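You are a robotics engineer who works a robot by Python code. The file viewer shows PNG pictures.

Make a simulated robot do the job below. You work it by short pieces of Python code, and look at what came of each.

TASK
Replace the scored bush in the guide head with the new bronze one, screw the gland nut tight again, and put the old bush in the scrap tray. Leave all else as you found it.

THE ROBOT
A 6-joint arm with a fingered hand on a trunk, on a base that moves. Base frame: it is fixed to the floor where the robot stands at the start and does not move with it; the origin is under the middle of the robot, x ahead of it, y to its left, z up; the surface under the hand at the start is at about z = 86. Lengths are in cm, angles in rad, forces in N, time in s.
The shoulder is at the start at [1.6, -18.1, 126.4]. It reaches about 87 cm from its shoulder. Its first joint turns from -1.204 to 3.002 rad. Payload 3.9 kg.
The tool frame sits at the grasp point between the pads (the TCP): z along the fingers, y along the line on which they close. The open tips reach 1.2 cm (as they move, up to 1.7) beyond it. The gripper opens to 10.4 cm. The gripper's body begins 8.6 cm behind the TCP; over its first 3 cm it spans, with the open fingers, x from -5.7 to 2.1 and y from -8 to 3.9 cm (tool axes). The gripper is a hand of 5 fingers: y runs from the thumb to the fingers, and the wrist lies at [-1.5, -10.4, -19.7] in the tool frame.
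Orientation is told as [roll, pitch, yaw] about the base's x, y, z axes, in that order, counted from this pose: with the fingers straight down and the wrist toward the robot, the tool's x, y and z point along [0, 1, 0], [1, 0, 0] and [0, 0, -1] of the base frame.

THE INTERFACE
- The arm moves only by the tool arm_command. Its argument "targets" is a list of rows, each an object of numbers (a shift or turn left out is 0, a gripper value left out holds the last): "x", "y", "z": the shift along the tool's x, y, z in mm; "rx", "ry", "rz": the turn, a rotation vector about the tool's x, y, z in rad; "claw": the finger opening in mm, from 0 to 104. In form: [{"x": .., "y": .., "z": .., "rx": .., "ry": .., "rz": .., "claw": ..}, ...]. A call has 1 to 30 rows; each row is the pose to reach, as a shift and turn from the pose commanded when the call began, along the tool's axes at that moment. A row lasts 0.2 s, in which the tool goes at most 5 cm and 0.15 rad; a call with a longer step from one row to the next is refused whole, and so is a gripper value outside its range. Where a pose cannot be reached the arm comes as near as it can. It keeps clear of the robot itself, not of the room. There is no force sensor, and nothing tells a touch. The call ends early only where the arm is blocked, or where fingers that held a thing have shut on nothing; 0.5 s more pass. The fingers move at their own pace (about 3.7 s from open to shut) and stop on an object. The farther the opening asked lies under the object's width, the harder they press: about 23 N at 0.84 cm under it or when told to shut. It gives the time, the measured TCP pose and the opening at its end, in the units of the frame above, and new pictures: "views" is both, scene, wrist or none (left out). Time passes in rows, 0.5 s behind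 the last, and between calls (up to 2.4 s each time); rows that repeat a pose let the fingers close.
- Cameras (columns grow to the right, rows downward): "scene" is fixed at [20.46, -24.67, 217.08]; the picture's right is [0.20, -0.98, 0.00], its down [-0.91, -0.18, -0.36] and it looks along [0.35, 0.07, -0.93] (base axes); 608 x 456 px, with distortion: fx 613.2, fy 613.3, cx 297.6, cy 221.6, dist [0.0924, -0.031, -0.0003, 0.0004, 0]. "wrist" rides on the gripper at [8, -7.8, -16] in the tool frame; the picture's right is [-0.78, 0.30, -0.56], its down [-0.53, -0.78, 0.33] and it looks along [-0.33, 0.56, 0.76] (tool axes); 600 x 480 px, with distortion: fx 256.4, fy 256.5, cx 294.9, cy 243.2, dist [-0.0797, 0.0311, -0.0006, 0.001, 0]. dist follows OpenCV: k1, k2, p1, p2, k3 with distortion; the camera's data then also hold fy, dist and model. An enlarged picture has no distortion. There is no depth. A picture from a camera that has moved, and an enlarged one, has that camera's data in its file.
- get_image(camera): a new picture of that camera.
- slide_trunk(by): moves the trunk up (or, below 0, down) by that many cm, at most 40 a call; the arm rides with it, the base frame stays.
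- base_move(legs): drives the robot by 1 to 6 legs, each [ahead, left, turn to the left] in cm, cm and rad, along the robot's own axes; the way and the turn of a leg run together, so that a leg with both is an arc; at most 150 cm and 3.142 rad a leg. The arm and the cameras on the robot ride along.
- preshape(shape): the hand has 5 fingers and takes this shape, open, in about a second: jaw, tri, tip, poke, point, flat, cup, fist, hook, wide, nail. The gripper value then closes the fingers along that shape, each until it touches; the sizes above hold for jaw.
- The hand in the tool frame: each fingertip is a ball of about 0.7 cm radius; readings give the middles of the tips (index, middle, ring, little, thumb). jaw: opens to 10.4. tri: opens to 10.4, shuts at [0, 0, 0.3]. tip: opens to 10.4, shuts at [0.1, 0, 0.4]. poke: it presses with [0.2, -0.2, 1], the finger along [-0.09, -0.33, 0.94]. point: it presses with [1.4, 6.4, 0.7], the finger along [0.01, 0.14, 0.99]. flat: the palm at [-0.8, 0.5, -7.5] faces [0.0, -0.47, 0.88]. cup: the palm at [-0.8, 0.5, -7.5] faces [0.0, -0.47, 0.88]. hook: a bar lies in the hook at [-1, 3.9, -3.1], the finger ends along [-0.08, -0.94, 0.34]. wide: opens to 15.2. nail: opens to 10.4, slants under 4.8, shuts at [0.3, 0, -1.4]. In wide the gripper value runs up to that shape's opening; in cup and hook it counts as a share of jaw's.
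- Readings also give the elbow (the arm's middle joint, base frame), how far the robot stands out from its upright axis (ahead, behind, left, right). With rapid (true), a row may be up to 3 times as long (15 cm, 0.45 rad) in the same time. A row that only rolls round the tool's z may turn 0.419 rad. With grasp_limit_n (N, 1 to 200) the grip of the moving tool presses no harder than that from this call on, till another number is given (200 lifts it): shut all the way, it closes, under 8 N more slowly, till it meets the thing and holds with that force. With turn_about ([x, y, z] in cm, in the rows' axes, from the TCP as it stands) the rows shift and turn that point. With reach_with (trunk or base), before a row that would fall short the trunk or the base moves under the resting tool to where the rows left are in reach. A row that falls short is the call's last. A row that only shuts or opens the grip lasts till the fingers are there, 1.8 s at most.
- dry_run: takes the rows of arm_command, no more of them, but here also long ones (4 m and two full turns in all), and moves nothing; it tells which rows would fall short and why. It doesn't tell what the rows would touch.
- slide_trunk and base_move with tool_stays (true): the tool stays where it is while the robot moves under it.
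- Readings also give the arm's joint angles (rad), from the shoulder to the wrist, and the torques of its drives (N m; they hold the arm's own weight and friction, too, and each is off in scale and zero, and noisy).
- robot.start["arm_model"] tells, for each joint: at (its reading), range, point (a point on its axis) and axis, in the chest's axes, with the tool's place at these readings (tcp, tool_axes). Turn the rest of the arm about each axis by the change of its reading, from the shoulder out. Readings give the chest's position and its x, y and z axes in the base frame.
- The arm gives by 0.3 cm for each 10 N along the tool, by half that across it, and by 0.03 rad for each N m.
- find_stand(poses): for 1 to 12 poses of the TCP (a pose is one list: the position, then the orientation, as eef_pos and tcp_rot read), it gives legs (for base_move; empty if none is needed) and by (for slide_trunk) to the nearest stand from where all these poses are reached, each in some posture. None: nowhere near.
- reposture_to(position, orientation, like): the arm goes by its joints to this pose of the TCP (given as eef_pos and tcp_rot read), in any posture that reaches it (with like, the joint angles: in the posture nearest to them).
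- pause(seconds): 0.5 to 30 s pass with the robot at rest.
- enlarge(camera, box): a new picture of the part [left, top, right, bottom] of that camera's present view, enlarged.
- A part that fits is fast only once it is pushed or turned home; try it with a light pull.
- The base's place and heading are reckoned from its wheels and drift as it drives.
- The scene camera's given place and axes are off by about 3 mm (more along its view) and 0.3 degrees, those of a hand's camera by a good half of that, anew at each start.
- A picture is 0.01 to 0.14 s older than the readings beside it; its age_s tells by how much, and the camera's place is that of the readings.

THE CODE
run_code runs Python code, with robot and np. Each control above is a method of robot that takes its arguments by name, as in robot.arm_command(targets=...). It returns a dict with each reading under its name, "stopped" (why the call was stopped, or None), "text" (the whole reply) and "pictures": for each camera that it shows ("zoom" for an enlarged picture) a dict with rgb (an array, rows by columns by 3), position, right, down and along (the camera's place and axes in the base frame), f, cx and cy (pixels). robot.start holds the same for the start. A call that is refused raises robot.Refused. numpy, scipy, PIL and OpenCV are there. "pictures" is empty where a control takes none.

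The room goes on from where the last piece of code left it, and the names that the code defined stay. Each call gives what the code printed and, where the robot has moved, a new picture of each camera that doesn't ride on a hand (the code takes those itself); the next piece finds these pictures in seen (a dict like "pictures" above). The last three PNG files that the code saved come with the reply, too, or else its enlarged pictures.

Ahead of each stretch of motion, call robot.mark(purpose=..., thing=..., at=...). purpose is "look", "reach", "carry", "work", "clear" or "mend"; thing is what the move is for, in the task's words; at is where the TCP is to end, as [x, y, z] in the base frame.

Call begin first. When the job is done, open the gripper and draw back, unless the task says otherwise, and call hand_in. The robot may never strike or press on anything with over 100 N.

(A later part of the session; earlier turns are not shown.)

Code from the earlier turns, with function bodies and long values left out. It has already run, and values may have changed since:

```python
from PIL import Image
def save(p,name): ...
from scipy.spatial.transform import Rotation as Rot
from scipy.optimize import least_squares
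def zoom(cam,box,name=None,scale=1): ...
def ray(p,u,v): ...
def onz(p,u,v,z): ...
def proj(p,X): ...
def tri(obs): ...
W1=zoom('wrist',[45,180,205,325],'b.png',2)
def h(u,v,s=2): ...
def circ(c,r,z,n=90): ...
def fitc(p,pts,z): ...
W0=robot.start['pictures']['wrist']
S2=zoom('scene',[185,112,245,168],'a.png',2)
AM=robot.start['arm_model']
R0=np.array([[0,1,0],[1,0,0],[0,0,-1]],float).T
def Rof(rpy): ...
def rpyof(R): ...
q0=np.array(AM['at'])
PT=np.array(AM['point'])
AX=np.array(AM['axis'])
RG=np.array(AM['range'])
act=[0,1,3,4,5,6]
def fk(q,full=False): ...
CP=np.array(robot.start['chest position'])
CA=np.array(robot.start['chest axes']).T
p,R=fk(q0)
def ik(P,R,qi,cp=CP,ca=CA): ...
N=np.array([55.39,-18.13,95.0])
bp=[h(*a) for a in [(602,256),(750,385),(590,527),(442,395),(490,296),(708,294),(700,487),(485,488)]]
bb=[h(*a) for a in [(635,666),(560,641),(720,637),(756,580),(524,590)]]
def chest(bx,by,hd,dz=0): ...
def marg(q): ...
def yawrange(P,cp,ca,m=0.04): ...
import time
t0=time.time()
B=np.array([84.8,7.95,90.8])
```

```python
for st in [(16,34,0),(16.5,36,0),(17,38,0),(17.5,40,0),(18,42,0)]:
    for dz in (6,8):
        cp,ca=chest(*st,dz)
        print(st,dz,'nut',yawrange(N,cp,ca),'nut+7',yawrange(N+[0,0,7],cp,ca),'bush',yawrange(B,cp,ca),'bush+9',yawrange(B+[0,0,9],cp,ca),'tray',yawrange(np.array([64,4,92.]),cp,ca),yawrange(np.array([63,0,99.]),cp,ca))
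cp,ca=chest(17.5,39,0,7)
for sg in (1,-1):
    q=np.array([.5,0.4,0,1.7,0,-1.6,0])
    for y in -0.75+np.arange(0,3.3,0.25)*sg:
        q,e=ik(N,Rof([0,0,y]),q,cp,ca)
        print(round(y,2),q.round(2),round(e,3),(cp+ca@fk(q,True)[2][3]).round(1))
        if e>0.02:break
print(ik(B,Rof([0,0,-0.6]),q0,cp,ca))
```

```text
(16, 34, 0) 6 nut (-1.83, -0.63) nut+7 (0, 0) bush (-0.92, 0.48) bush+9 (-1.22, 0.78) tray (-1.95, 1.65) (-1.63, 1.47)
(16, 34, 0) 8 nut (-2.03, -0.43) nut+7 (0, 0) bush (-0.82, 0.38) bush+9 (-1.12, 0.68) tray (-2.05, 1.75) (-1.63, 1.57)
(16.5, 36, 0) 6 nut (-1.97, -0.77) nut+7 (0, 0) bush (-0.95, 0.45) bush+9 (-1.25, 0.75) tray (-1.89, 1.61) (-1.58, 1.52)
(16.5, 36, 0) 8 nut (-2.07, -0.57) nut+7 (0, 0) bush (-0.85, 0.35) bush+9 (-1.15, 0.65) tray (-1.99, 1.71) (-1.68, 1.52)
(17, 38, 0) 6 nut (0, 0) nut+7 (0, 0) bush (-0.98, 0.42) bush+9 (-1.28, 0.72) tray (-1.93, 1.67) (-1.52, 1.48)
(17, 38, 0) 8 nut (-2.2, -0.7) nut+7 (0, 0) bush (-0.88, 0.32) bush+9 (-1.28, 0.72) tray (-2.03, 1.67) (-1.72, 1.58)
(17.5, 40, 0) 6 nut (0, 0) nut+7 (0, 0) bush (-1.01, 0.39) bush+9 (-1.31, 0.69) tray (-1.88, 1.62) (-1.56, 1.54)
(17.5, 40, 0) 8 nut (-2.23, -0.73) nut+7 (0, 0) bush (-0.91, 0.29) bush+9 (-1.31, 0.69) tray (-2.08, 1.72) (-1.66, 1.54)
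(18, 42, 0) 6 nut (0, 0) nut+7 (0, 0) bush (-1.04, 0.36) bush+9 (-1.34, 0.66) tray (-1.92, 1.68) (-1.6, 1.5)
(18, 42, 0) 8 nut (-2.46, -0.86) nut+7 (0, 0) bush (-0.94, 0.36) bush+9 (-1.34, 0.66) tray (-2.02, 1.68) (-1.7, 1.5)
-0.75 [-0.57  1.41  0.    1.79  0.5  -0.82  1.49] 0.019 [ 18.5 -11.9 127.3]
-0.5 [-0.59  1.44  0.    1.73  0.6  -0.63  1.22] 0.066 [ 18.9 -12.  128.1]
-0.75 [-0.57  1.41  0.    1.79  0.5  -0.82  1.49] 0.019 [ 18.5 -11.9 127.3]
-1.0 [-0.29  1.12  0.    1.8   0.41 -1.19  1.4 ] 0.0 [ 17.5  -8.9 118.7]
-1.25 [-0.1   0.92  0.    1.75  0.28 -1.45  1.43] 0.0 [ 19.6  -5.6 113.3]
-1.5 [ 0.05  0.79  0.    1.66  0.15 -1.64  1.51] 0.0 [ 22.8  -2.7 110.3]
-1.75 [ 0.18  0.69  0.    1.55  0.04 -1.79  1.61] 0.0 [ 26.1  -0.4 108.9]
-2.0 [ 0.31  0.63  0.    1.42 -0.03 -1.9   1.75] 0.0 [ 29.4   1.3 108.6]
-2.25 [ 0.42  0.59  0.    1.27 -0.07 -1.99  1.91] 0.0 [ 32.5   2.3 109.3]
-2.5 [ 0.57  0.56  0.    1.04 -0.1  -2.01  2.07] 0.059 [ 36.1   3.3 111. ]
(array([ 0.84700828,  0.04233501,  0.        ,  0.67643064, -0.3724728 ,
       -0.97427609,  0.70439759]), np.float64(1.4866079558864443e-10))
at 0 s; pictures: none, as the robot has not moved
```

```python
for st in [(21,34,-0.28,6),(22,37,-0.33,6),(22.5,38,-0.36,5)]:
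    cp,ca=chest(*st)
    print(st,'n',round(st[0]*.94-st[1]*.342,1),'nut',yawrange(N,cp,ca),'nut+7',yawrange(N+[0,0,7],cp,ca),'bush',yawrange(B,cp,ca),'bush+9',yawrange(B+[0,0,9],cp,ca),'tray',yawrange(np.array([64,4,92.]),cp,ca),yawrange(np.array([63,0,99.]),cp,ca))
    for sg in (1,-1):
        q=np.array([.5,0.4,0,1.7,0,-1.6,0])
        for y in -0.75+np.arange(0,3.3,0.4)*sg:
            q,e=ik(N,Rof([0,0,y]),q,cp,ca)
            print(round(y,2),q.round(2),round(e,3),(cp+ca@fk(q,True)[2][3]).round(1))
            if e>0.02:break
    q,e=ik(B,Rof([0,0,-0.6]),q0,cp,ca);print(q.round(2),e)
```

```text
(21, 34, -0.28, 6) n 8.1 nut (-2.13, 1.27) nut+7 (-1.73, 1.17) bush (-0.82, 0.38) bush+9 (-0.92, 0.68) tray (-0.85, 1.35) (-1.94, 1.06)
-0.75 [ 0.16  0.5   0.    1.85  0.17 -1.4   0.57] 0.0 [ 19.7  -0.9 104. ]
-0.35 [ 0.1   0.67  0.    1.86  0.55 -1.25  0.26] 0.0 [ 16.6  -5.2 106.9]
0.05 [ 0.14  0.79  0.    1.78  0.93 -1.19 -0.18] 0.0 [ 16.3  -8.1 109.7]
0.45 [ 0.27  0.8   0.    1.62  1.21 -1.34 -0.68] 0.0 [ 19.   -9.1 110.8]
0.85 [ 0.46  0.72  0.    1.4   1.29 -1.63 -1.14] 0.0 [ 24.1  -8.6 111.2]
1.25 [ 0.67  0.62  0.    1.14  1.18 -1.92 -1.57] 0.0 [ 30.   -7.4 112.6]
1.65 [ 0.93  0.49  0.    0.7   0.86 -2.01 -2.12] 0.122 [ 36.9  -5.8 116.8]
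-0.75 [ 0.16  0.5   0.    1.85  0.17 -1.4   0.57] 0.0 [ 19.7  -0.9 104. ]
-1.15 [ 0.25  0.33  0.    1.76 -0.15 -1.56  0.83] 0.0 [ 24.    2.9 102.6]
-1.55 [ 0.36  0.23  0.    1.61 -0.39 -1.7   1.12] 0.0 [ 28.3   5.2 103. ]
-1.95 [ 0.48  0.18  0.    1.42 -0.51 -1.86  1.43] 0.0 [ 32.2   5.8 104.5]
-2.35 [ 0.61  0.16  0.    1.2  -0.51 -2.01  1.79] 0.013 [ 35.8   5.2 107. ]
-2.75 [ 0.88  0.17  0.    0.68 -0.42 -2.01  2.21] 0.143 [ 41.5   3.3 113.4]
[ 0.9  -0.3   0.    0.54 -0.62 -0.93  0.75] 1.8396202526737037e-12
(22, 37, -0.33, 6) n 8.0 nut (-2.38, 1.22) nut+7 (-1.98, 1.02) bush (-0.87, 0.33) bush+9 (-0.97, 0.63) tray (-1.12, 1.38) (-2.0, 1.1)
-0.75 [ 0.22  0.49  0.    1.77  0.21 -1.37  0.49] 0.0 [ 20.6   1.6 104.5]
-0.35 [ 0.19  0.65  0.    1.76  0.59 -1.25  0.14] 0.0 [ 18.   -2.  106.9]
0.05 [ 0.24  0.74  0.    1.67  0.95 -1.25 -0.32] 0.0 [ 18.2  -4.5 109.3]
0.45 [ 0.39  0.73  0.    1.48  1.19 -1.42 -0.8 ] 0.0 [ 21.4  -5.5 110.6]
0.85 [ 0.59  0.66  0.    1.23  1.21 -1.7  -1.26] 0.0 [ 26.7  -5.3 112.1]
1.25 [ 0.83  0.56  0.    0.9   1.03 -1.94 -1.73] 0.0 [ 33.   -4.5 115.1]
1.65 [ 1.16  0.44  0.    0.33  0.64 -1.96 -2.32] 0.012 [ 39.8  -3.4 122.6]
2.05 [ 1.19  0.37  0.    0.26  0.4  -2.01 -2.7 ] 0.06 [ 41.6  -1.7 123.3]
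-0.75 [ 0.22  0.49  0.    1.77  0.21 -1.37  0.49] 0.0 [ 20.6   1.6 104.5]
-1.15 [ 0.3   0.34  0.    1.69 -0.12 -1.51  0.78] 0.0 [ 24.7   5.  103.3]
-1.55 [ 0.4   0.24  0.    1.54 -0.36 -1.65  1.08] 0.0 [ 28.9   7.1 103.7]
-1.95 [ 0.53  0.18  0.    1.35 -0.5  -1.8   1.4 ] 0.0 [ 32.9   7.6 105.4]
-2.35 [ 0.67  0.17  0.    1.11 -0.51 -1.95  1.76] 0.0 [ 36.6   6.9 108.2]
-2.75 [ 0.87  0.17  0.    0.75 -0.42 -2.01  2.16] 0.052 [ 40.6   5.3 113. ]
[ 0.92 -0.3   0.    0.53 -0.58 -0.91  0.69] 3.075792391713123e-12
(22.5, 38, -0.36, 5) n 8.2 nut (-2.39, 1.21) nut+7 (-1.99, 1.01) bush (-0.88, 0.32) bush+9 (-0.68, 0.62) tray (-1.04, 1.26) (-2.02, 0.98)
-0.75 [ 0.27  0.48  0.    1.75  0.22 -1.39  0.45] 0.0 [ 21.5   2.6 103.7]
-0.35 [ 0.24  0.63  0.    1.74  0.6  -1.28  0.09] 0.0 [ 18.9  -0.9 106. ]
0.05 [ 0.31  0.71  0.    1.64  0.95 -1.3  -0.36] 0.0 [ 19.1  -3.3 108.2]
0.45 [ 0.45  0.7   0.    1.44  1.16 -1.48 -0.84] 0.0 [ 22.4  -4.3 109.8]
0.85 [ 0.66  0.63  0.    1.18  1.17 -1.74 -1.29] 0.0 [ 27.8  -4.3 111.7]
1.25 [ 0.91  0.53  0.    0.81  0.97 -1.96 -1.78] 0.0 [ 34.1  -3.6 115.6]
1.65 [ 1.19  0.43  0.    0.32  0.61 -1.97 -2.33] 0.033 [ 39.7  -2.6 122.3]
-0.75 [ 0.27  0.48  0.    1.75  0.22 -1.39  0.45] 0.0 [ 21.5   2.6 103.7]
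-1.15 [ 0.34  0.33  0.    1.67 -0.11 -1.52  0.74] 0.0 [ 25.5   5.9 102.7]
-1.55 [ 0.44  0.23  0.    1.53 -0.37 -1.65  1.04] 0.0 [ 29.7   7.8 103.2]
-1.95 [ 0.56  0.17  0.    1.33 -0.51 -1.79  1.37] 0.0 [ 33.5   8.3 105. ]
-2.35 [ 0.7   0.16  0.    1.09 -0.53 -1.94  1.73] 0.0 [ 37.1   7.5 107.9]
-2.75 [ 0.89  0.16  0.    0.73 -0.44 -2.01  2.13] 0.038 [ 40.8   5.9 112.8]
[ 0.92 -0.31  0.    0.55 -0.57 -0.93  0.65] 7.633770463706567e-13
at 0 s; pictures: none, as the robot has not moved
```

```python
robot.mark(purpose='reach',thing='gland nut',at=[63.6,-7.4,112.8])
r=robot.slide_trunk(by=6); print(r['text'])
r=robot.base_move(legs=[[16.4,40.3,-0.29]]); print(r['text']); last=r
print({a:b for a,b in r['pictures']['scene'].items() if a!='rgb'})
def wrist(name='w.png',s=2):
    p=robot.get_image(camera='wrist')['pictures']['wrist']
    if name: Image.fromarray(p['rgb']).resize((int(600*s),int(480*s)),Image.LANCZOS).save(name)
    return p
Wa=wrist()
```

```text
clock: 1.4
eef_pos: [52.61, -31.01, 112.55]
tcp_rot: [0.002, 0.003, -0.001]
gripper_width: 10.36
shape: jaw
fingertips: [[0.61, 5.78, 0.32], [-1.15, 5.86, 0.42], [-2.81, 5.88, 0.01], [-4.28, 5.66, -1.91], [0.02, -6.01, 0.2]]
joint angles: [0.635, 0.316, 0.0, 1.923, 0.333, -1.894, 0.113]
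joint torques: [18.06, 2.32, -0.7, 6.15, -0.27, 0.64, -0.11]
elbow: [22.14, -28.29, 108.89]
trunk travel left (down, up): [-42.7, 3.0]
robot x, y, heading: [-0.09, 0.16, -0.0]
stands out: [60.3, 28.4, 28.4, 37.3]
chest position: [-2.85, -0.38, 132.44]
chest axes: [[1.0, 0.0, -0.0041], [0.0, 1.0, 0.0027], [0.0041, -0.0027, 1.0]]
clock: 4.5
eef_pos: [63.59, -7.32, 112.75]
tcp_rot: [0.003, 0.003, -0.294]
gripper_width: 10.36
shape: jaw
fingertips: [[0.61, 5.78, 0.32], [-1.15, 5.86, 0.42], [-2.81, 5.88, 0.01], [-4.28, 5.66, -1.91], [0.02, -6.01, 0.2]]
joint angles: [0.639, 0.314, 0.0, 1.923, 0.333, -1.897, 0.113]
joint torques: [17.09, 2.92, -0.78, 6.15, -0.27, 0.75, -0.08]
elbow: [35.31, 3.85, 109.01]
trunk travel left (down, up): [-42.7, 3.0]
robot x, y, heading: [22.22, 37.43, -0.296]
stands out: [60.3, 31.4, 28.4, 37.1]
chest position: [19.63, 38.29, 132.42]
chest axes: [[0.9564, -0.2919, -0.0046], [0.292, 0.9564, 0.0019], [0.0038, -0.0032, 1.0]]
{'position': array([ 20.46, -24.67, 217.08]), 'right': array([ 0.1979, -0.9802,  0.    ]), 'down': array([-0.9147, -0.1847, -0.3595]), 'along': array([ 0.3524,  0.0711, -0.9332]), 'f': 613.2, 'cx': 297.6, 'cy': 221.6, 'fy': 613.3, 'dist': array([ 0.0924, -0.031 , -0.0003,  0.0004,  0.    ]), 'model': 'radial', 'age_s': 0.036}
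at 5 s; pictures: scene, w.png
```

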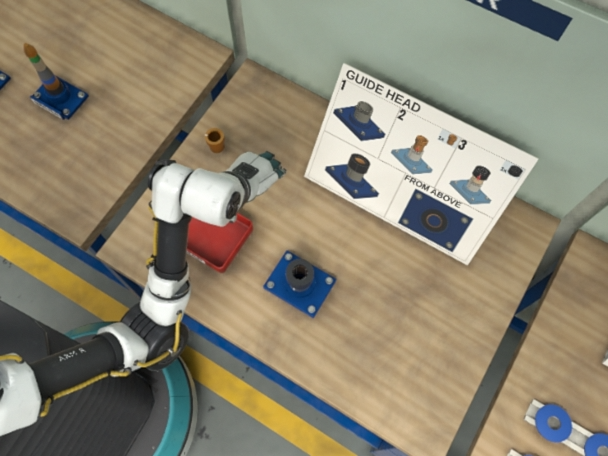

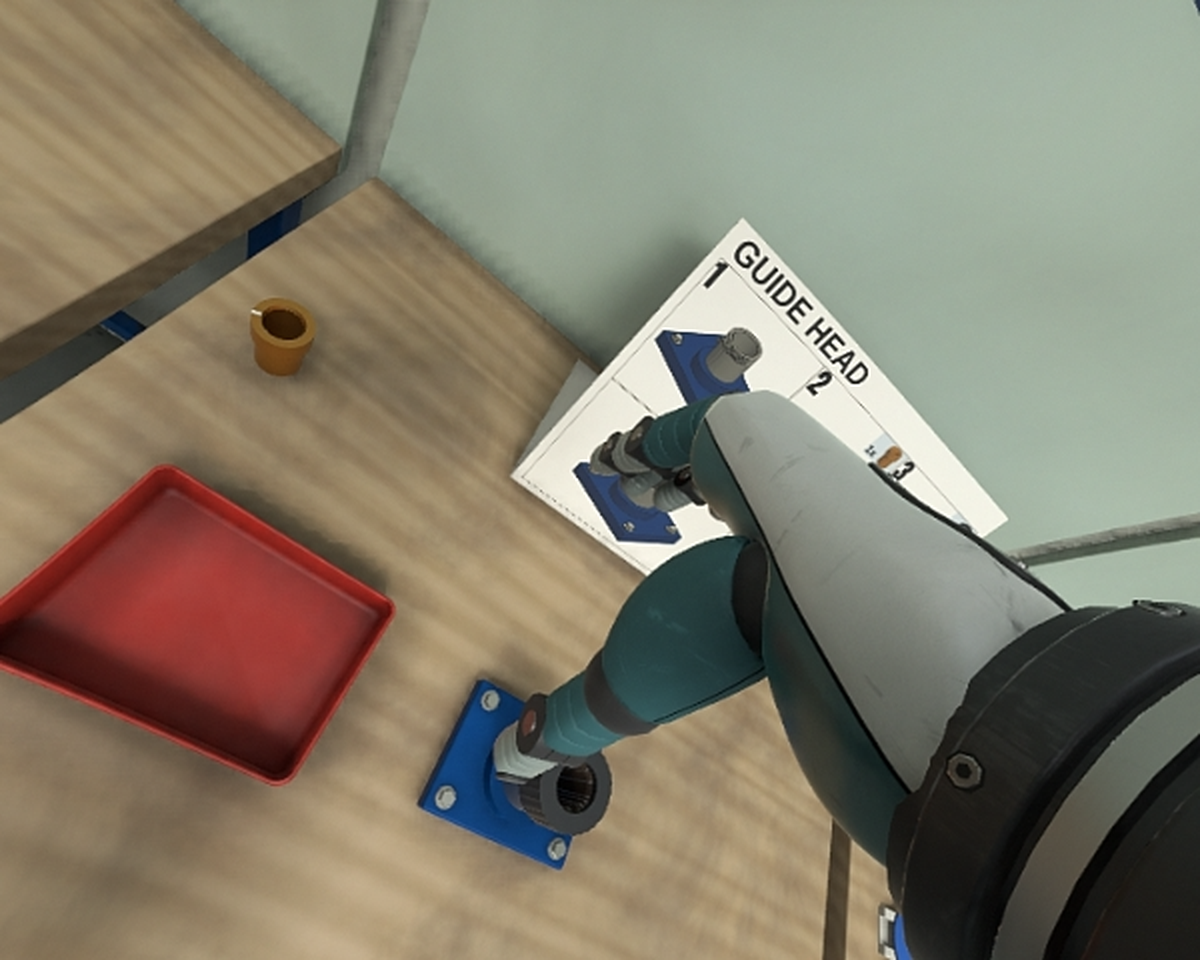

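```python
Wa1=zoom('wrist',[195,330,325,440],'a.png',2)
Wa2=zoom('wrist',[110,140,175,195],'b.png',2)
S4=zoom('scene',[255,240,345,322],'c.png',2)
lastA=last
for p in (Wa,Wa1,Wa2): print({a:b for a,b in p.items() if a!='rgb'},p['rgb'].shape)
```

```text
{'position': array([ 58.59,   2.54, 128.94]), 'right': array([ 0.059 , -0.8297,  0.555 ]), 'down': array([-0.9004, -0.2844, -0.3292]), 'along': array([ 0.431 , -0.4803, -0.7639]), 'f': 256.4, 'cx': 294.9, 'cy': 243.2, 'fy': 256.5, 'dist': array([-0.0797,  0.0311, -0.0006,  0.001 ,  0.    ]), 'model': 'radial', 'age_s': 0.023} (480, 600, 3)
{'position': array([ 58.59,   2.54, 128.94]), 'right': array([ 0.059 , -0.8297,  0.555 ]), 'down': array([-0.9004, -0.2844, -0.3292]), 'along': array([ 0.431 , -0.4803, -0.7639]), 'f': 1033.6, 'cx': 448.6, 'cy': -353.5, 'age_s': 0.023} (479, 600, 3)
{'position': array([ 58.59,   2.54, 128.94]), 'right': array([ 0.059 , -0.8297,  0.555 ]), 'down': array([-0.9004, -0.2844, -0.3292]), 'along': array([ 0.431 , -0.4803, -0.7639]), 'f': 2094.5, 'cx': 1589.8, 'cy': 879.6, 'age_s': 0.023} (479, 600, 3)
at 5 s; pictures: a.png, b.png, c.png
```

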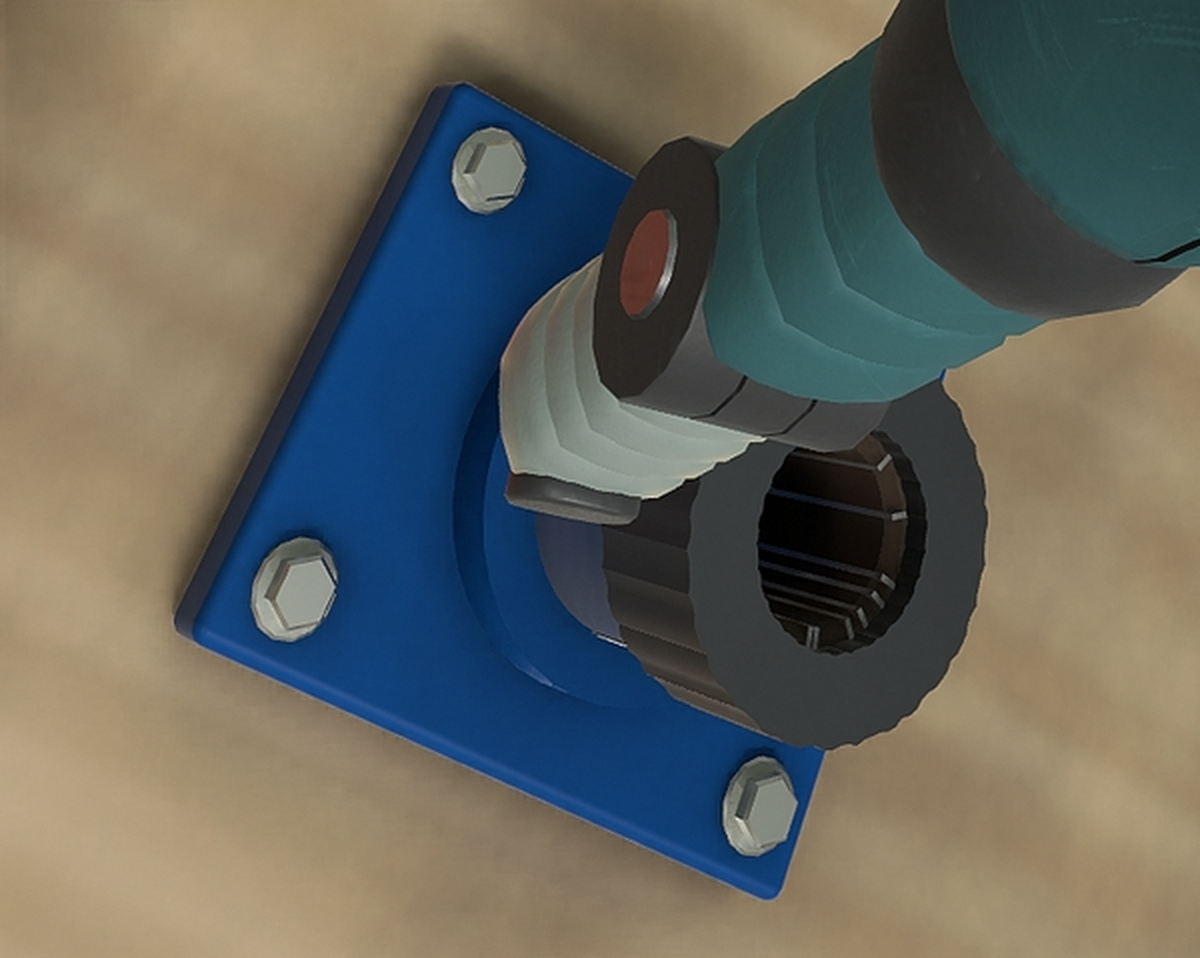

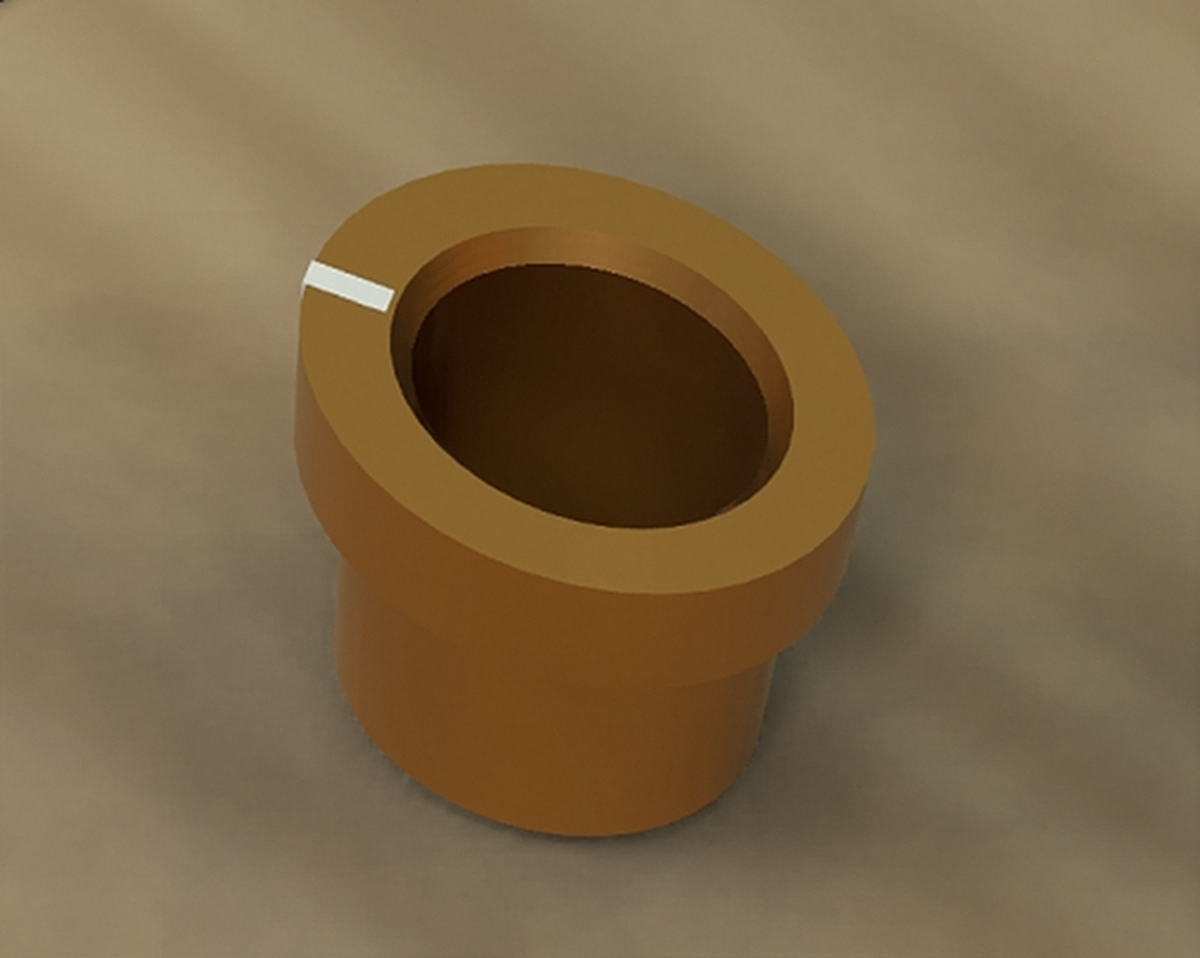

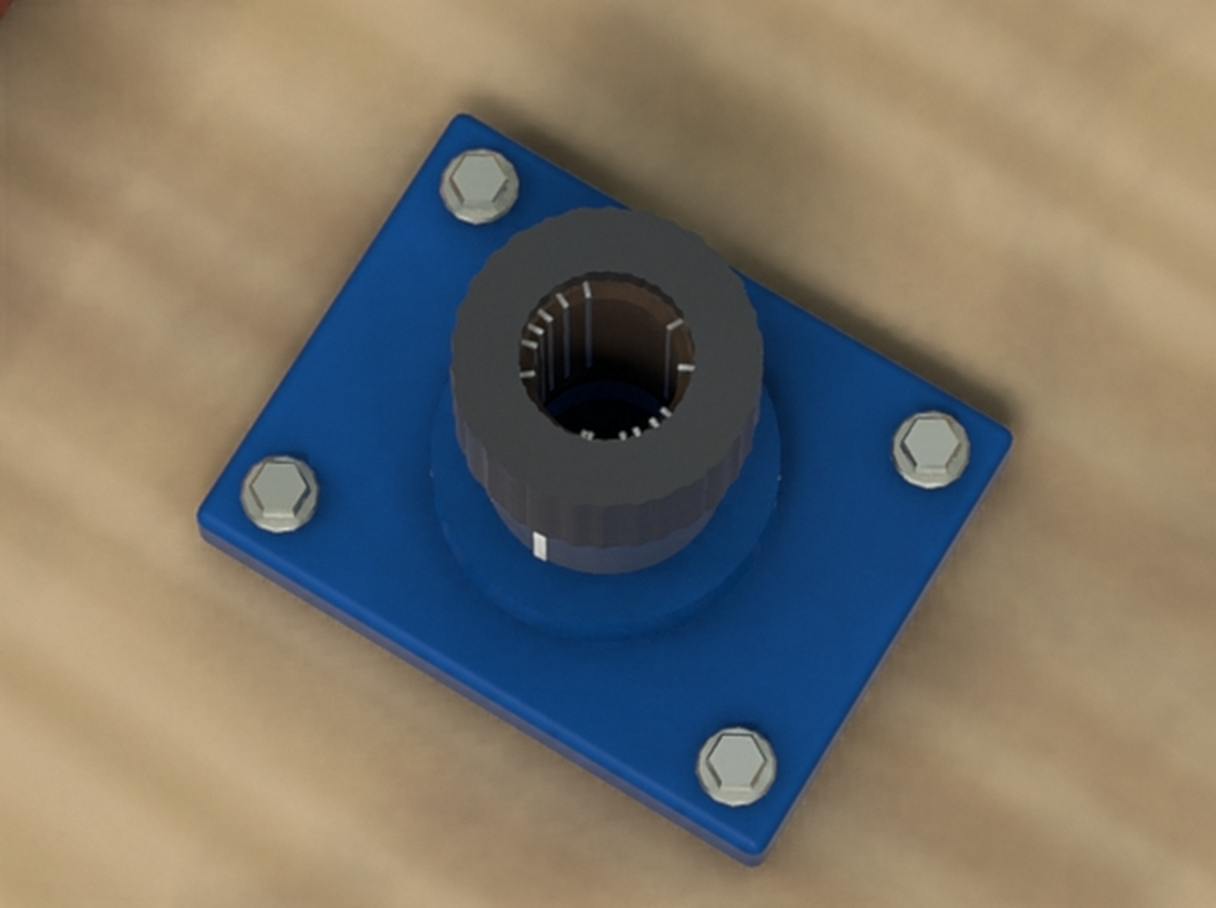

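```python
from scipy.ndimage import map_coordinates, gaussian_filter
from PIL import ImageDraw
def edges(p,c,r,z,w=0.15,n=120,ang=None,thr=2.0,Rm=None):
    img=gaussian_filter(p['rgb'].astype(float),(0.8,0.8,0))
    T=np.linspace(0,2*np.pi,n,endpoint=False) if ang is None else np.radians(np.concatenate([np.arange(a,b,3) for a,b in ang]))
    out=[]
    for t in T:
        d=np.array([np.cos(t),np.sin(t),0])
        if Rm is not None: d=Rm@d
        C=np.array([c[0],c[1],z])
        a,b=proj(p,[C+d*(r-w),C+d*(r+w)])
        L=np.linalg.norm(b-a);m=max(int(L*4),12)
        uv=a+(b-a)*np.linspace(0,1,m)[:,None]
        if uv.min()<1 or uv[:,0].max()>img.shape[1]-2 or uv[:,1].max()>img.shape[0]-2: continue
        v=np.stack([map_coordinates(img[...,k],[uv[:,1],uv[:,0]],order=1) for k in range(3)],-1)
        v=gaussian_filter(v,(2,0),mode='nearest')
        g=np.linalg.norm(np.gradient(v,axis=0),axis=1)*m/L
        i=g.argmax()
        if g[i]>thr and 1<i<m-2: out.append(uv[i])
    return np.array(out)
def rfit(p,pts,z,tol=0.04,rfix=None):
    P=np.array([onz(p,u,v,z)[:2] for u,v in pts]);rng=np.random.default_rng(0);best=None
    def ls(Q):
        s=np.linalg.lstsq(np.c_[2*Q,np.ones(len(Q))],(Q**2).sum(1),rcond=None)[0];return s[:2],np.sqrt(max(s[2]+s[0]**2+s[1]**2,0))
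    for _ in range(400):
        c,r=ls(P[rng.choice(len(P),3,replace=False)])
        if rfix and abs(r-rfix)>0.15: continue
        m=abs(np.linalg.norm(P-c,axis=1)-r)<tol
        if best is None or m.sum()>best.sum(): best=m
    for _ in range(2):
        c,r=ls(P[best]);best=abs(np.linalg.norm(P-c,axis=1)-r)<tol
    return c,r,pts[best]
def auto(p,c,r,z,w=0.2,tol=0.04,**k):
    e=edges(p,c,r,z,w,**k);c,r,e=rfit(p,e,z,tol,r)
    e=edges(p,c,r,z,0.09,**k);c,r,e=rfit(p,e,z,tol,r)
    return c,r,e
def overlay(p,curves=(),pts=(),name='o.png',s=2):
    im=Image.fromarray(p['rgb']);im=im.resize((int(im.width*s),int(im.height*s)),Image.LANCZOS);d=ImageDraw.Draw(im)
    for X in curves:
        for u,v in (proj(p,X)+.5)*s-.5: d.ellipse([u-1,v-1,u+1,v+1],fill=(0,255,0))
    for E in pts:
        for u,v in (np.array(E)+.5)*s-.5: d.ellipse([u-1.5,v-1.5,u+1.5,v+1.5],fill=(255,0,255))
    im.save(name)
wb=[h(*a) for a in [(520,163),(875,430),(655,594),(300,325),(780,265),(400,505)]]
c,r_,_=fitc(Wa2,wb,91.5); c,r_,Eb_w=auto(Wa2,c,r_,91.5)
c,r_,Eb_s=auto(S2,[84.834,7.965],2.188,91.5)
for z in (91,91.5,92): print('bush',z,fitc(Wa2,Eb_w,z),fitc(S2,Eb_s,z))
wn=[h(*a) for a in [(987,525),(835,748),(691,570),(945,385),(935,685),(735,705)]]
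c,r_,_=fitc(Wa1,wn,96.2); c,r_,En_w=auto(Wa1,c,r_,96.2)
c,r_,En_s=auto(S4,N[:2],2.86,96.2);c,r_,En_w0=auto(W1,N[:2],2.86,96.2)
for z in (95.8,96,96.2,96.5): print('nut',z,fitc(Wa1,En_w,z),fitc(S4,En_s,z),fitc(W1,En_w0,z))
bolts_s={'T':(479,179),'L':(279,487),'B':(737,760),'R':(932,443)}
bolts_wa={'T':(499,170),'L':(305,593),'B':(770,810)}
bolts_w0={'L':(242,338),'B':(676,786),'R':(1014,540)}
for z in (88.2,88.6):
  for k in bolts_s:
    print(z,k,onz(S4,*h(*bolts_s[k]),z).round(2),onz(Wa1,*h(*bolts_wa[k]),z).round(2) if k in bolts_wa else None,onz(W1,*h(*bolts_w0[k]),z).round(2) if k in bolts_w0 else None)
cw=fitc(Wa1,En_w,96.2)[0]
overlay(Wa1,[circ(cw,2.86,93.4)],[En_w],'a.png');overlay(S4,[],[En_s],'b.png')
```

```text
bush 91 (array([84.904,  7.308]), np.float64(2.225), np.float64(0.005)) (array([85.091,  8.109]), np.float64(2.197), np.float64(0.007))
bush 91.5 (array([84.557,  7.245]), np.float64(2.196), np.float64(0.005)) (array([84.835,  7.979]), np.float64(2.188), np.float64(0.007))
bush 92 (array([84.21 ,  7.182]), np.float64(2.166), np.float64(0.005)) (array([84.579,  7.849]), np.float64(2.18), np.float64(0.007))
nut 95.8 (array([ 54.792, -18.828]), np.float64(2.894), np.float64(0.021)) (array([ 55.494, -18.071]), np.float64(2.875), np.float64(0.019)) (array([ 55.542, -18.1  ]), np.float64(2.893), np.float64(0.02))
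nut 96 (array([ 54.815, -18.699]), np.float64(2.876), np.float64(0.021)) (array([ 55.437, -18.082]), np.float64(2.87), np.float64(0.019)) (array([ 55.463, -18.137]), np.float64(2.872), np.float64(0.019))
nut 96.2 (array([ 54.837, -18.57 ]), np.float64(2.859), np.float64(0.021)) (array([ 55.379, -18.093]), np.float64(2.865), np.float64(0.019)) (array([ 55.385, -18.174]), np.float64(2.85), np.float64(0.019))
nut 96.5 (array([ 54.872, -18.377]), np.float64(2.833), np.float64(0.021)) (array([ 55.292, -18.109]), np.float64(2.858), np.float64(0.019)) (array([ 55.267, -18.229]), np.float64(2.818), np.float64(0.019))
88.2 T [ 60.75 -14.47  88.2 ] [ 60.12 -15.23  88.2 ] None
88.2 L [ 53.81 -11.93  88.2 ] [ 53.11 -12.65  88.2 ] [ 53.83 -11.9   88.2 ]
88.2 B [ 50.27 -21.71  88.2 ] [ 49.45 -22.45  88.2 ] [ 50.29 -21.75  88.2 ]
88.2 R [ 57.2  -24.25  88.2 ] None [ 57.26 -24.29  88.2 ]
88.6 T [ 60.62 -14.5   88.6 ] [ 60.1  -15.06  88.6 ] None
88.6 L [ 53.71 -11.97  88.6 ] [ 53.17 -12.5   88.6 ] [ 53.73 -12.03  88.6 ]
88.6 B [ 50.17 -21.72  88.6 ] [ 49.54 -22.2   88.6 ] [ 50.22 -21.76  88.6 ]
88.6 R [ 57.09 -24.25  88.6 ] None [ 57.12 -24.28  88.6 ]
at 5 s; pictures: a.png, b.png
```

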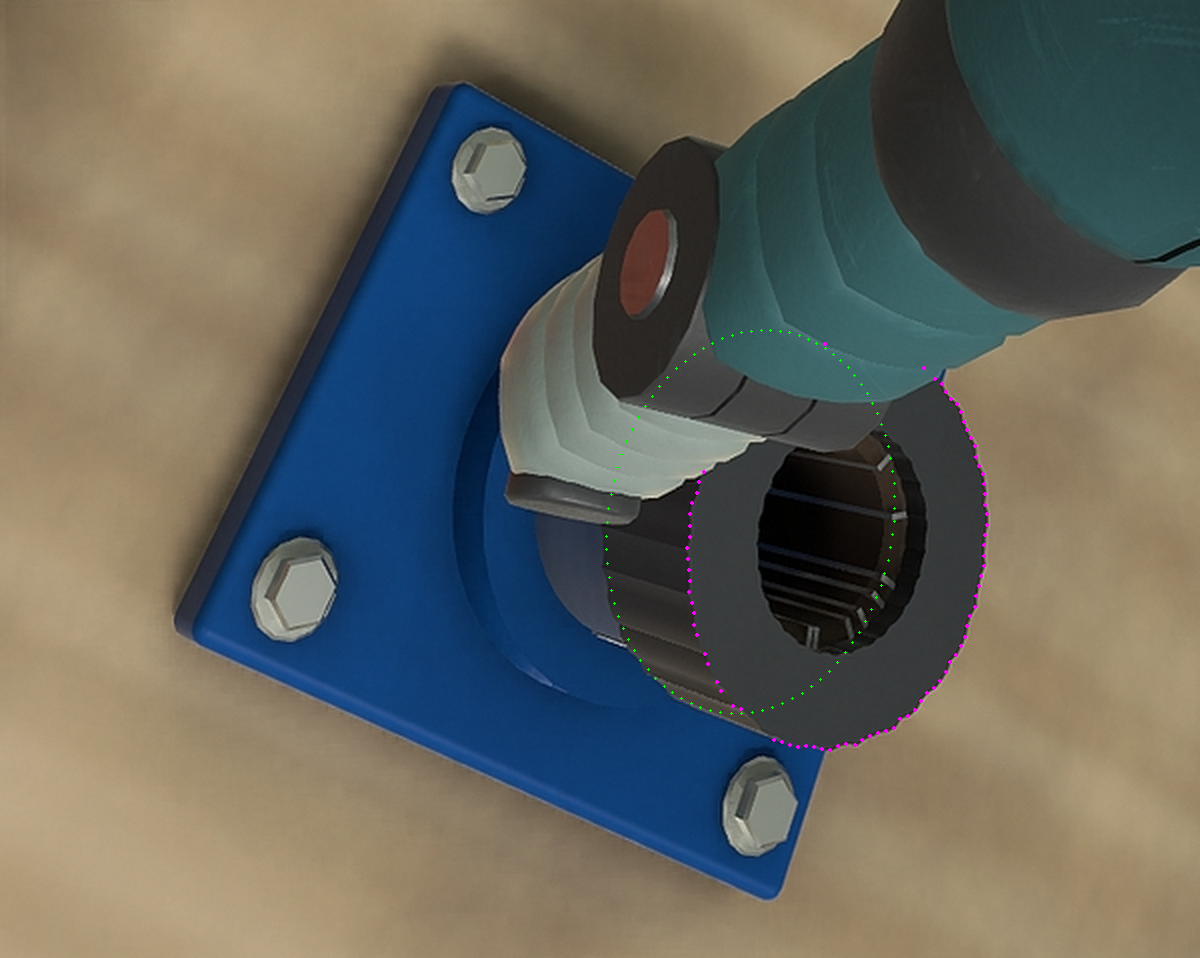

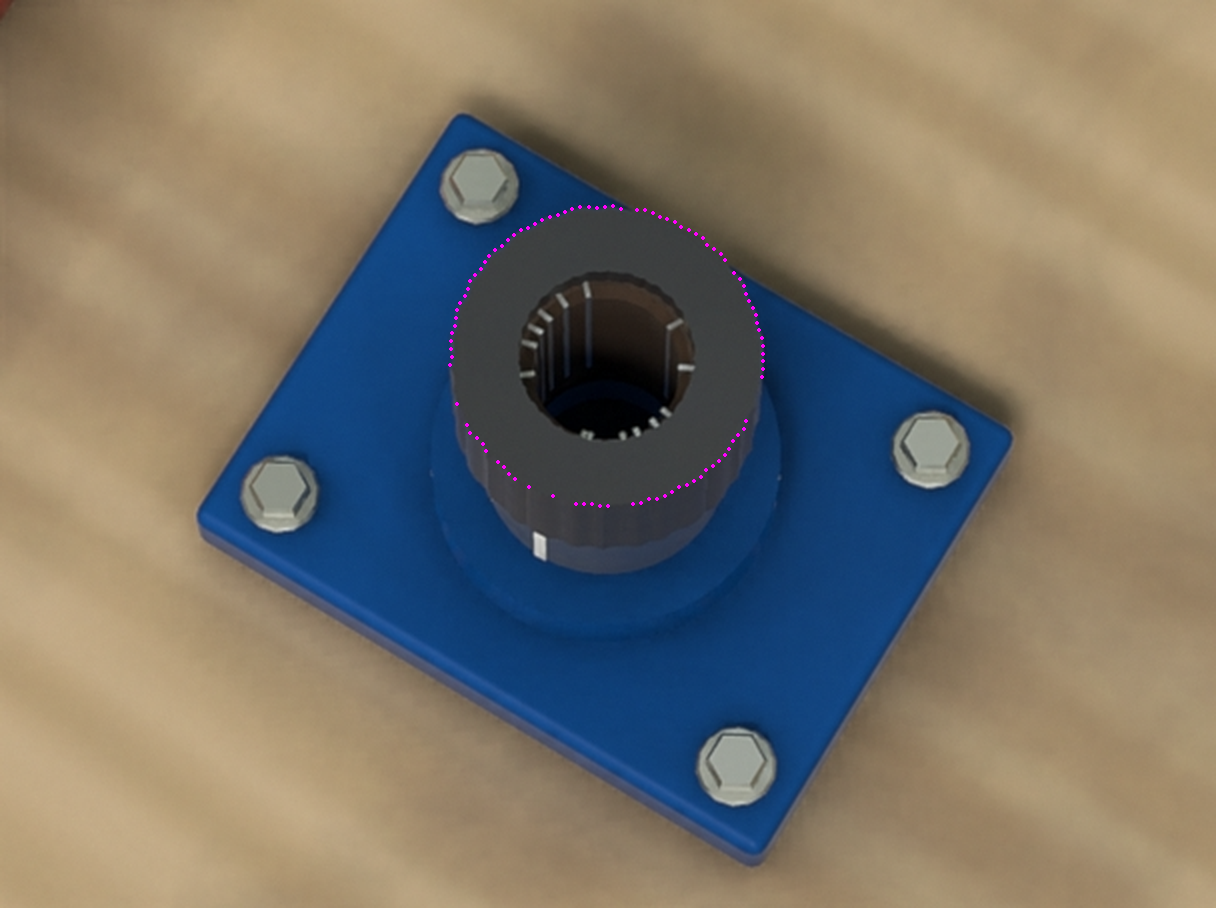

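```python
from scipy.spatial.transform import Slerp
cmdP=np.array(last['eef_pos'],float);cmdR=Rof(last['tcp_rot'])
LOG=[]
def Y(y): return Rof([0,0,y])
def rows_of(poses):
    out=[]
    for P,R,cl in poses:
        d=cmdR.T@(np.array(P,float)-cmdP)*10;w=Rot.from_matrix(cmdR.T@R).as_rotvec()
        row=dict(x=float(d[0]),y=float(d[1]),z=float(d[2]),rx=float(w[0]),ry=float(w[1]),rz=float(w[2]))
        if cl is not None: row['claw']=float(cl)
        out.append(row)
    return out
def show(r):
    print('t',r['clock'],'pos',r['eef_pos'],'rot',r['tcp_rot'],'w',r['gripper_width'],'stopped',r['stopped'])
    print('  cmd',cmdP.round(2),rpyof(cmdR).round(3),'q',r['joint angles'],'tau',r['joint torques'],'chest',r['chest position'])
    print('  tips',r['fingertips'])
def go(poses,**k):
    global cmdP,cmdR,last
    r=robot.arm_command(targets=rows_of(poses),**k);last=r
    if r['stopped']:
        print('STOPPED',r['text']);cmdP=np.array(r['eef_pos'],float);cmdR=Rof(r['tcp_rot'])
    else:
        cmdP=np.array(poses[-1][0],float);cmdR=poses[-1][1]
    LOG.append((cmdP.copy(),cmdR.copy(),{a:b for a,b in r.items() if a!='pictures'}));show(r);return r
def ease(n):
    if n<4: return np.arange(1,n+1)/n
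    v=np.ones(n);v[0]=v[-1]=0.5;return np.cumsum(v)/v.sum()
def seg(P1,R1,cl=None,P0=None,R0_=None,step=3.5,astep=0.14,n=None):
    P0=cmdP if P0 is None else np.array(P0,float);Ra=cmdR if R0_ is None else R0_
    P1=np.array(P1,float);w=Rot.from_matrix(R1@Ra.T).as_rotvec()
    if n is None:
        n=int(np.ceil(max(np.linalg.norm(P1-P0)/step,np.linalg.norm(w)/astep,1)))
        if n>=4:n+=1
    return [(P0+(P1-P0)*s,Rot.from_rotvec(w*s).as_matrix()@Ra,cl) for s in ease(n)]
N=np.array([54.83,-18.63,95.0])
test=[(N+[0,0,5],Y(-2.0),None),(N,Y(-2.1),None),(N,Y(-1),None),(N,Y(0),None),(N,Y(1.05),None),(N+[0,0,5],Y(1.05),None)]
print(robot.dry_run(targets=rows_of(test))['text'])
test=[([84.5,7.2,100],Y(-0.6),None),([84.5,7.2,91],Y(-0.6),None)]
print(robot.dry_run(targets=rows_of(test))['text'])
ps=seg(N+[0,0,4.5],Y(-2.05),85);print(len(ps),robot.dry_run(targets=rows_of(ps))['text'])
```

```text
every row is in reach
fingertips at the last pose, as now bent (base frame): [[57.1, -13.2, 99.9], [58.6, -13.9, 99.8], [60.1, -14.8, 100.2], [61.3, -15.7, 102.1], [51.8, -23.6, 100.0]]
every row is in reach
fingertips at the last pose, as now bent (base frame): [[89.6, 4.5, 90.9], [88.7, 3.0, 90.8], [87.7, 1.6, 91.2], [86.7, 0.5, 93.2], [79.6, 10.6, 91.0]]
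14 every row is in reach
fingertips at the last pose, as now bent (base frame): [[52.6, -23.9, 99.4], [51.0, -23.2, 99.3], [49.5, -22.4, 99.7], [48.3, -21.5, 101.6], [57.5, -13.3, 99.5]]
at 5 s; pictures: scene
```

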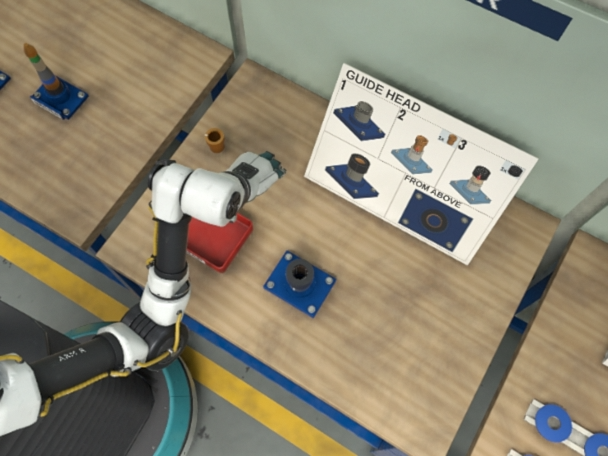

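```python
robot.mark(purpose='reach',thing='gland nut',at=N.tolist())
r=robot.preshape(shape='tri');show(r)
r=go(seg(N+[0,0,4],Y(-2.05),80))
Wb=wrist('a.png');lastB=last
def boxof(p,X,m=6):
    uv=proj(p,X);H,W=p['rgb'].shape[:2]
    return [int(max(uv[:,0].min()-m,0)),int(max(uv[:,1].min()-m,0)),int(min(uv[:,0].max()+m,W)),int(min(uv[:,1].max()+m,H))]
Wb1=zoom('wrist',boxof(Wb,np.r_[circ(N,3,96.1),circ(N,7.5,88)]),'b.png',2)
```

```text
t 5.4 pos [63.51, -7.29, 112.68] rot [0.001, 0.003, -0.296] w 10.2 stopped None
  cmd [ 63.59  -7.32 112.75] [ 0.003  0.003 -0.294] q [0.639, 0.314, 0.0, 1.925, 0.332, -1.897, 0.113] tau [17.6, 2.77, -0.8, 5.89, -0.31, 0.69, -0.16] chest [19.47, 38.16, 132.46]
  tips [[0.88, 5.78, 0.31], [-0.95, 5.91, 0.41], [-2.45, -0.86, -5.0], [-3.67, -0.96, -5.58], [0.0, -5.98, 0.2]]
t 9.5 pos [54.61, -18.37, 99.27] rot [0.0, 0.0, -2.05] w 7.99 stopped None
  cmd [ 54.83 -18.63  99.  ] [ 0.    0.   -2.05] q [0.552, 0.26, 0.0, 1.405, -0.461, -1.957, 1.435] tau [17.45, 3.45, -0.63, 7.6, -0.8, 0.19, -0.15] chest [19.48, 38.15, 132.46]
  tips [[0.74, 4.67, 0.28], [-0.91, 4.85, 0.47], [-2.52, -0.71, -5.56], [-3.61, -0.77, -6.23], [-0.04, -4.75, 0.28]]
at 10 s; pictures: scene, a.png, b.png
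```

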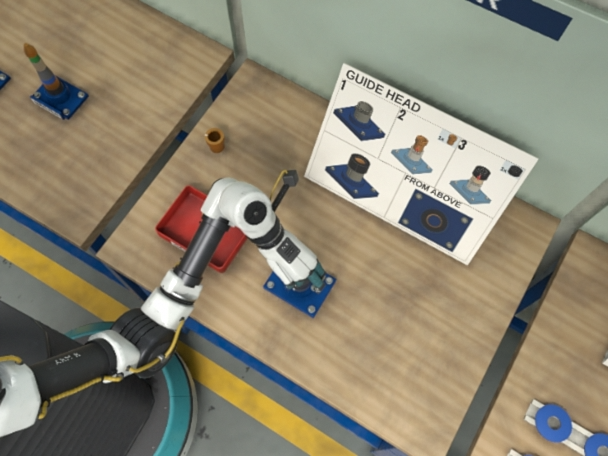

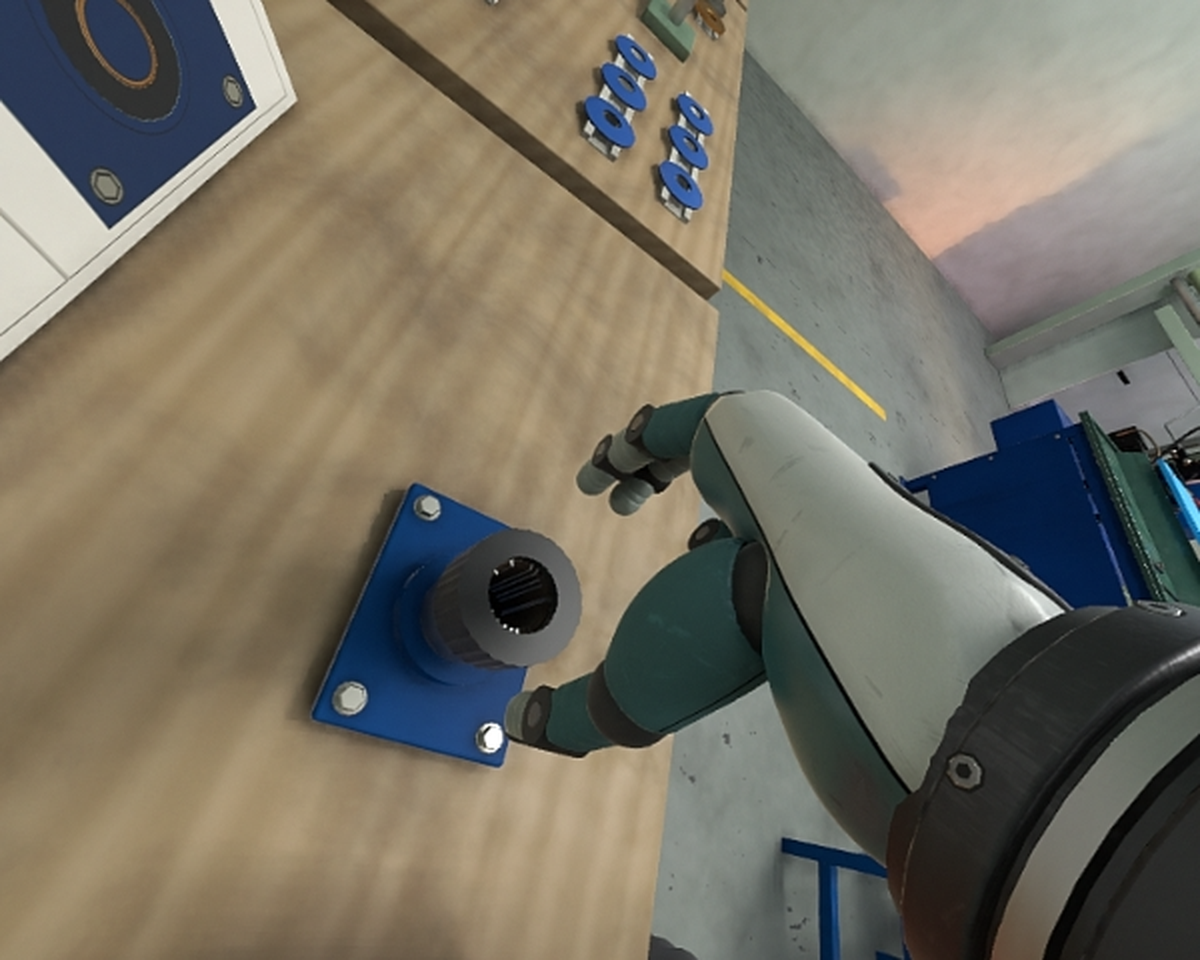

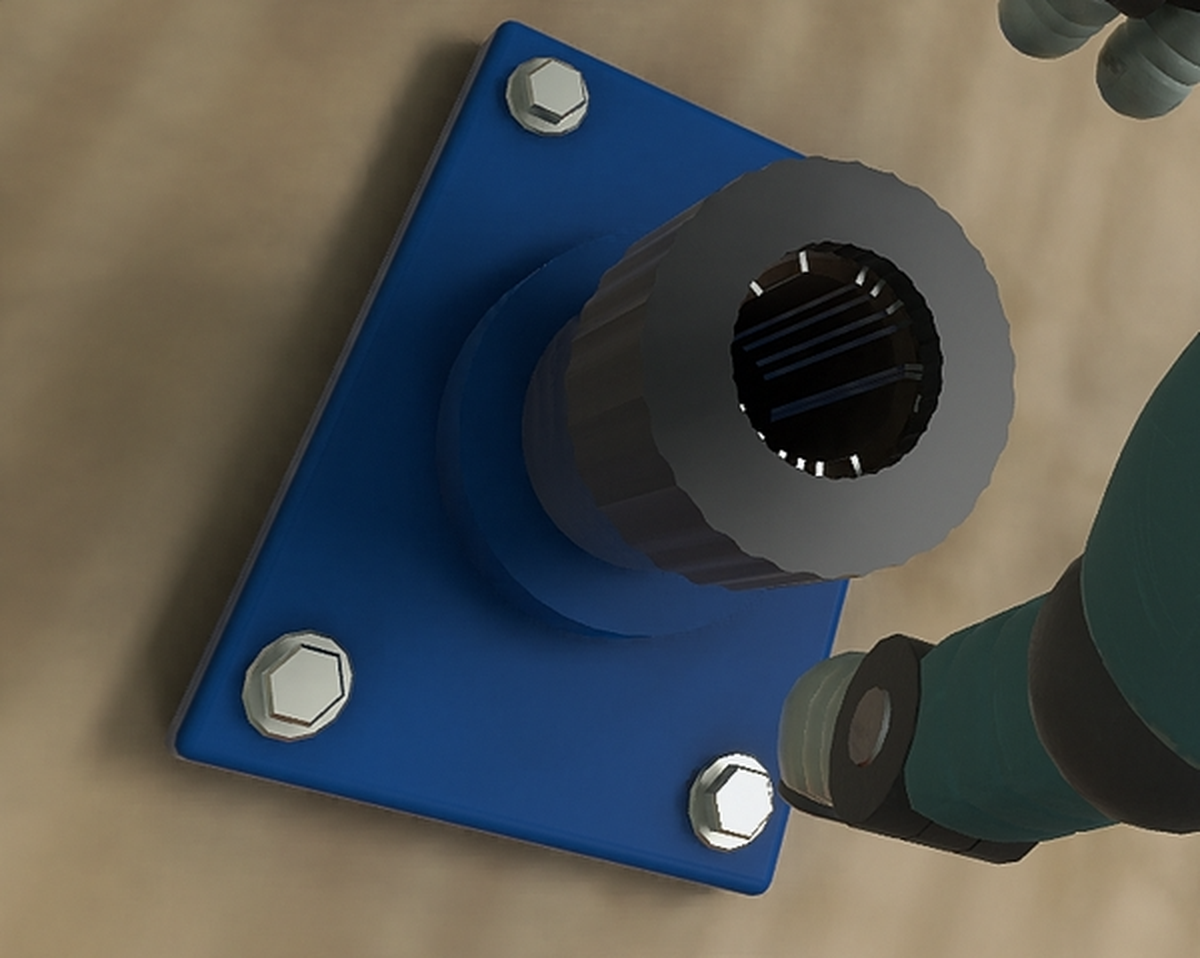

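```python
wn=[h(*a) for a in [(822,157),(1015,375),(840,579),(645,350),(697,205),(965,231),(968,527),(695,520)]]
c,r_,_=fitc(Wb1,wn,96.1); c,r_,En_b=auto(Wb1,c,r_,96.1)
for z in (95.8,96,96.2,96.4): print('nut',z,fitc(Wb1,En_b,z),fitc(Wa1,En_w,z))
bolts_wb={'R':(557,86),'T':(307,681),'L':(747,801)}
for z in (88.3,88.6):
  for k in bolts_wb: print(z,k,onz(Wb1,*h(*bolts_wb[k]),z).round(2))
for k in 'TL': print(tri([(Wa1,*h(*bolts_wa[k])),(Wb1,*h(*bolts_wb[k]))]))
def camtool(p,r):
    R=Rof(r['tcp_rot']);return R.T@(p['position']-np.array(r['eef_pos'])),R.T@np.array([p['right'],p['down'],p['along']]).T
for p,r in ((W0,robot.start),(Wa,lastA),(Wb,lastB)): print(camtool(p,r)[0].round(3),camtool(p,r)[1].T.round(4).tolist())
print(robot.dry_run(targets=[dict(x=0)])['text'])
print(np.array(last['eef_pos'])+np.array(last['fingertips'])@Rof(last['tcp_rot']).T)
```

```text
nut 95.8 (array([ 55.074, -18.627]), np.float64(2.913), np.float64(0.021)) (array([ 54.792, -18.828]), np.float64(2.894), np.float64(0.021))
nut 96 (array([ 55.178, -18.593]), np.float64(2.883), np.float64(0.021)) (array([ 54.815, -18.699]), np.float64(2.876), np.float64(0.021))
nut 96.2 (array([ 55.282, -18.56 ]), np.float64(2.854), np.float64(0.021)) (array([ 54.837, -18.57 ]), np.float64(2.859), np.float64(0.021))
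nut 96.4 (array([ 55.386, -18.526]), np.float64(2.824), np.float64(0.021)) (array([ 54.86 , -18.441]), np.float64(2.841), np.float64(0.021))
88.3 R [ 56.75 -24.89  88.3 ]
88.3 T [ 60.42 -15.06  88.3 ]
88.3 L [ 53.38 -12.39  88.3 ]
88.6 R [ 56.84 -24.78  88.6 ]
88.6 T [ 60.47 -15.06  88.6 ]
88.6 L [ 53.51 -12.42  88.6 ]
(array([ 60.25942003, -15.12971639,  88.25088565]), [0.16455404450559588, 0.1645540445055977])
(array([ 53.2715026 , -12.47691283,  88.38984375]), [0.1579020729873826, 0.15790207298737727])
[  7.934  -7.684 -15.996] [[-0.7761, 0.2952, -0.5573], [-0.5346, -0.7768, 0.3329], [-0.3346, 0.5563, 0.7607]]
[  8.036  -7.691 -16.143] [[-0.7753, 0.2952, -0.5582], [-0.5341, -0.7784, 0.3299], [-0.3371, 0.554, 0.7612]]
[  8.04   -7.581 -16.05 ] [[-0.7764, 0.2955, -0.5566], [-0.5337, -0.7779, 0.3315], [-0.3351, 0.5545, 0.7618]]
every row is in reach
fingertips at the last pose, as now bent (base frame): [[53.3, -22.9, 98.8], [51.7, -22.3, 98.8], [52.8, -16.7, 104.8], [51.9, -16.1, 105.4], [56.9, -14.2, 98.9]]
[[ 53.11343868 -22.85517605  98.99      ]
 [ 51.56629769 -22.25413134  98.8       ]
 [ 52.70120844 -16.57806954 104.83      ]
 [ 51.76164782 -16.02225856 105.5       ]
 [ 56.76460079 -14.13658584  98.99      ]]
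at 10 s; pictures: scene
```

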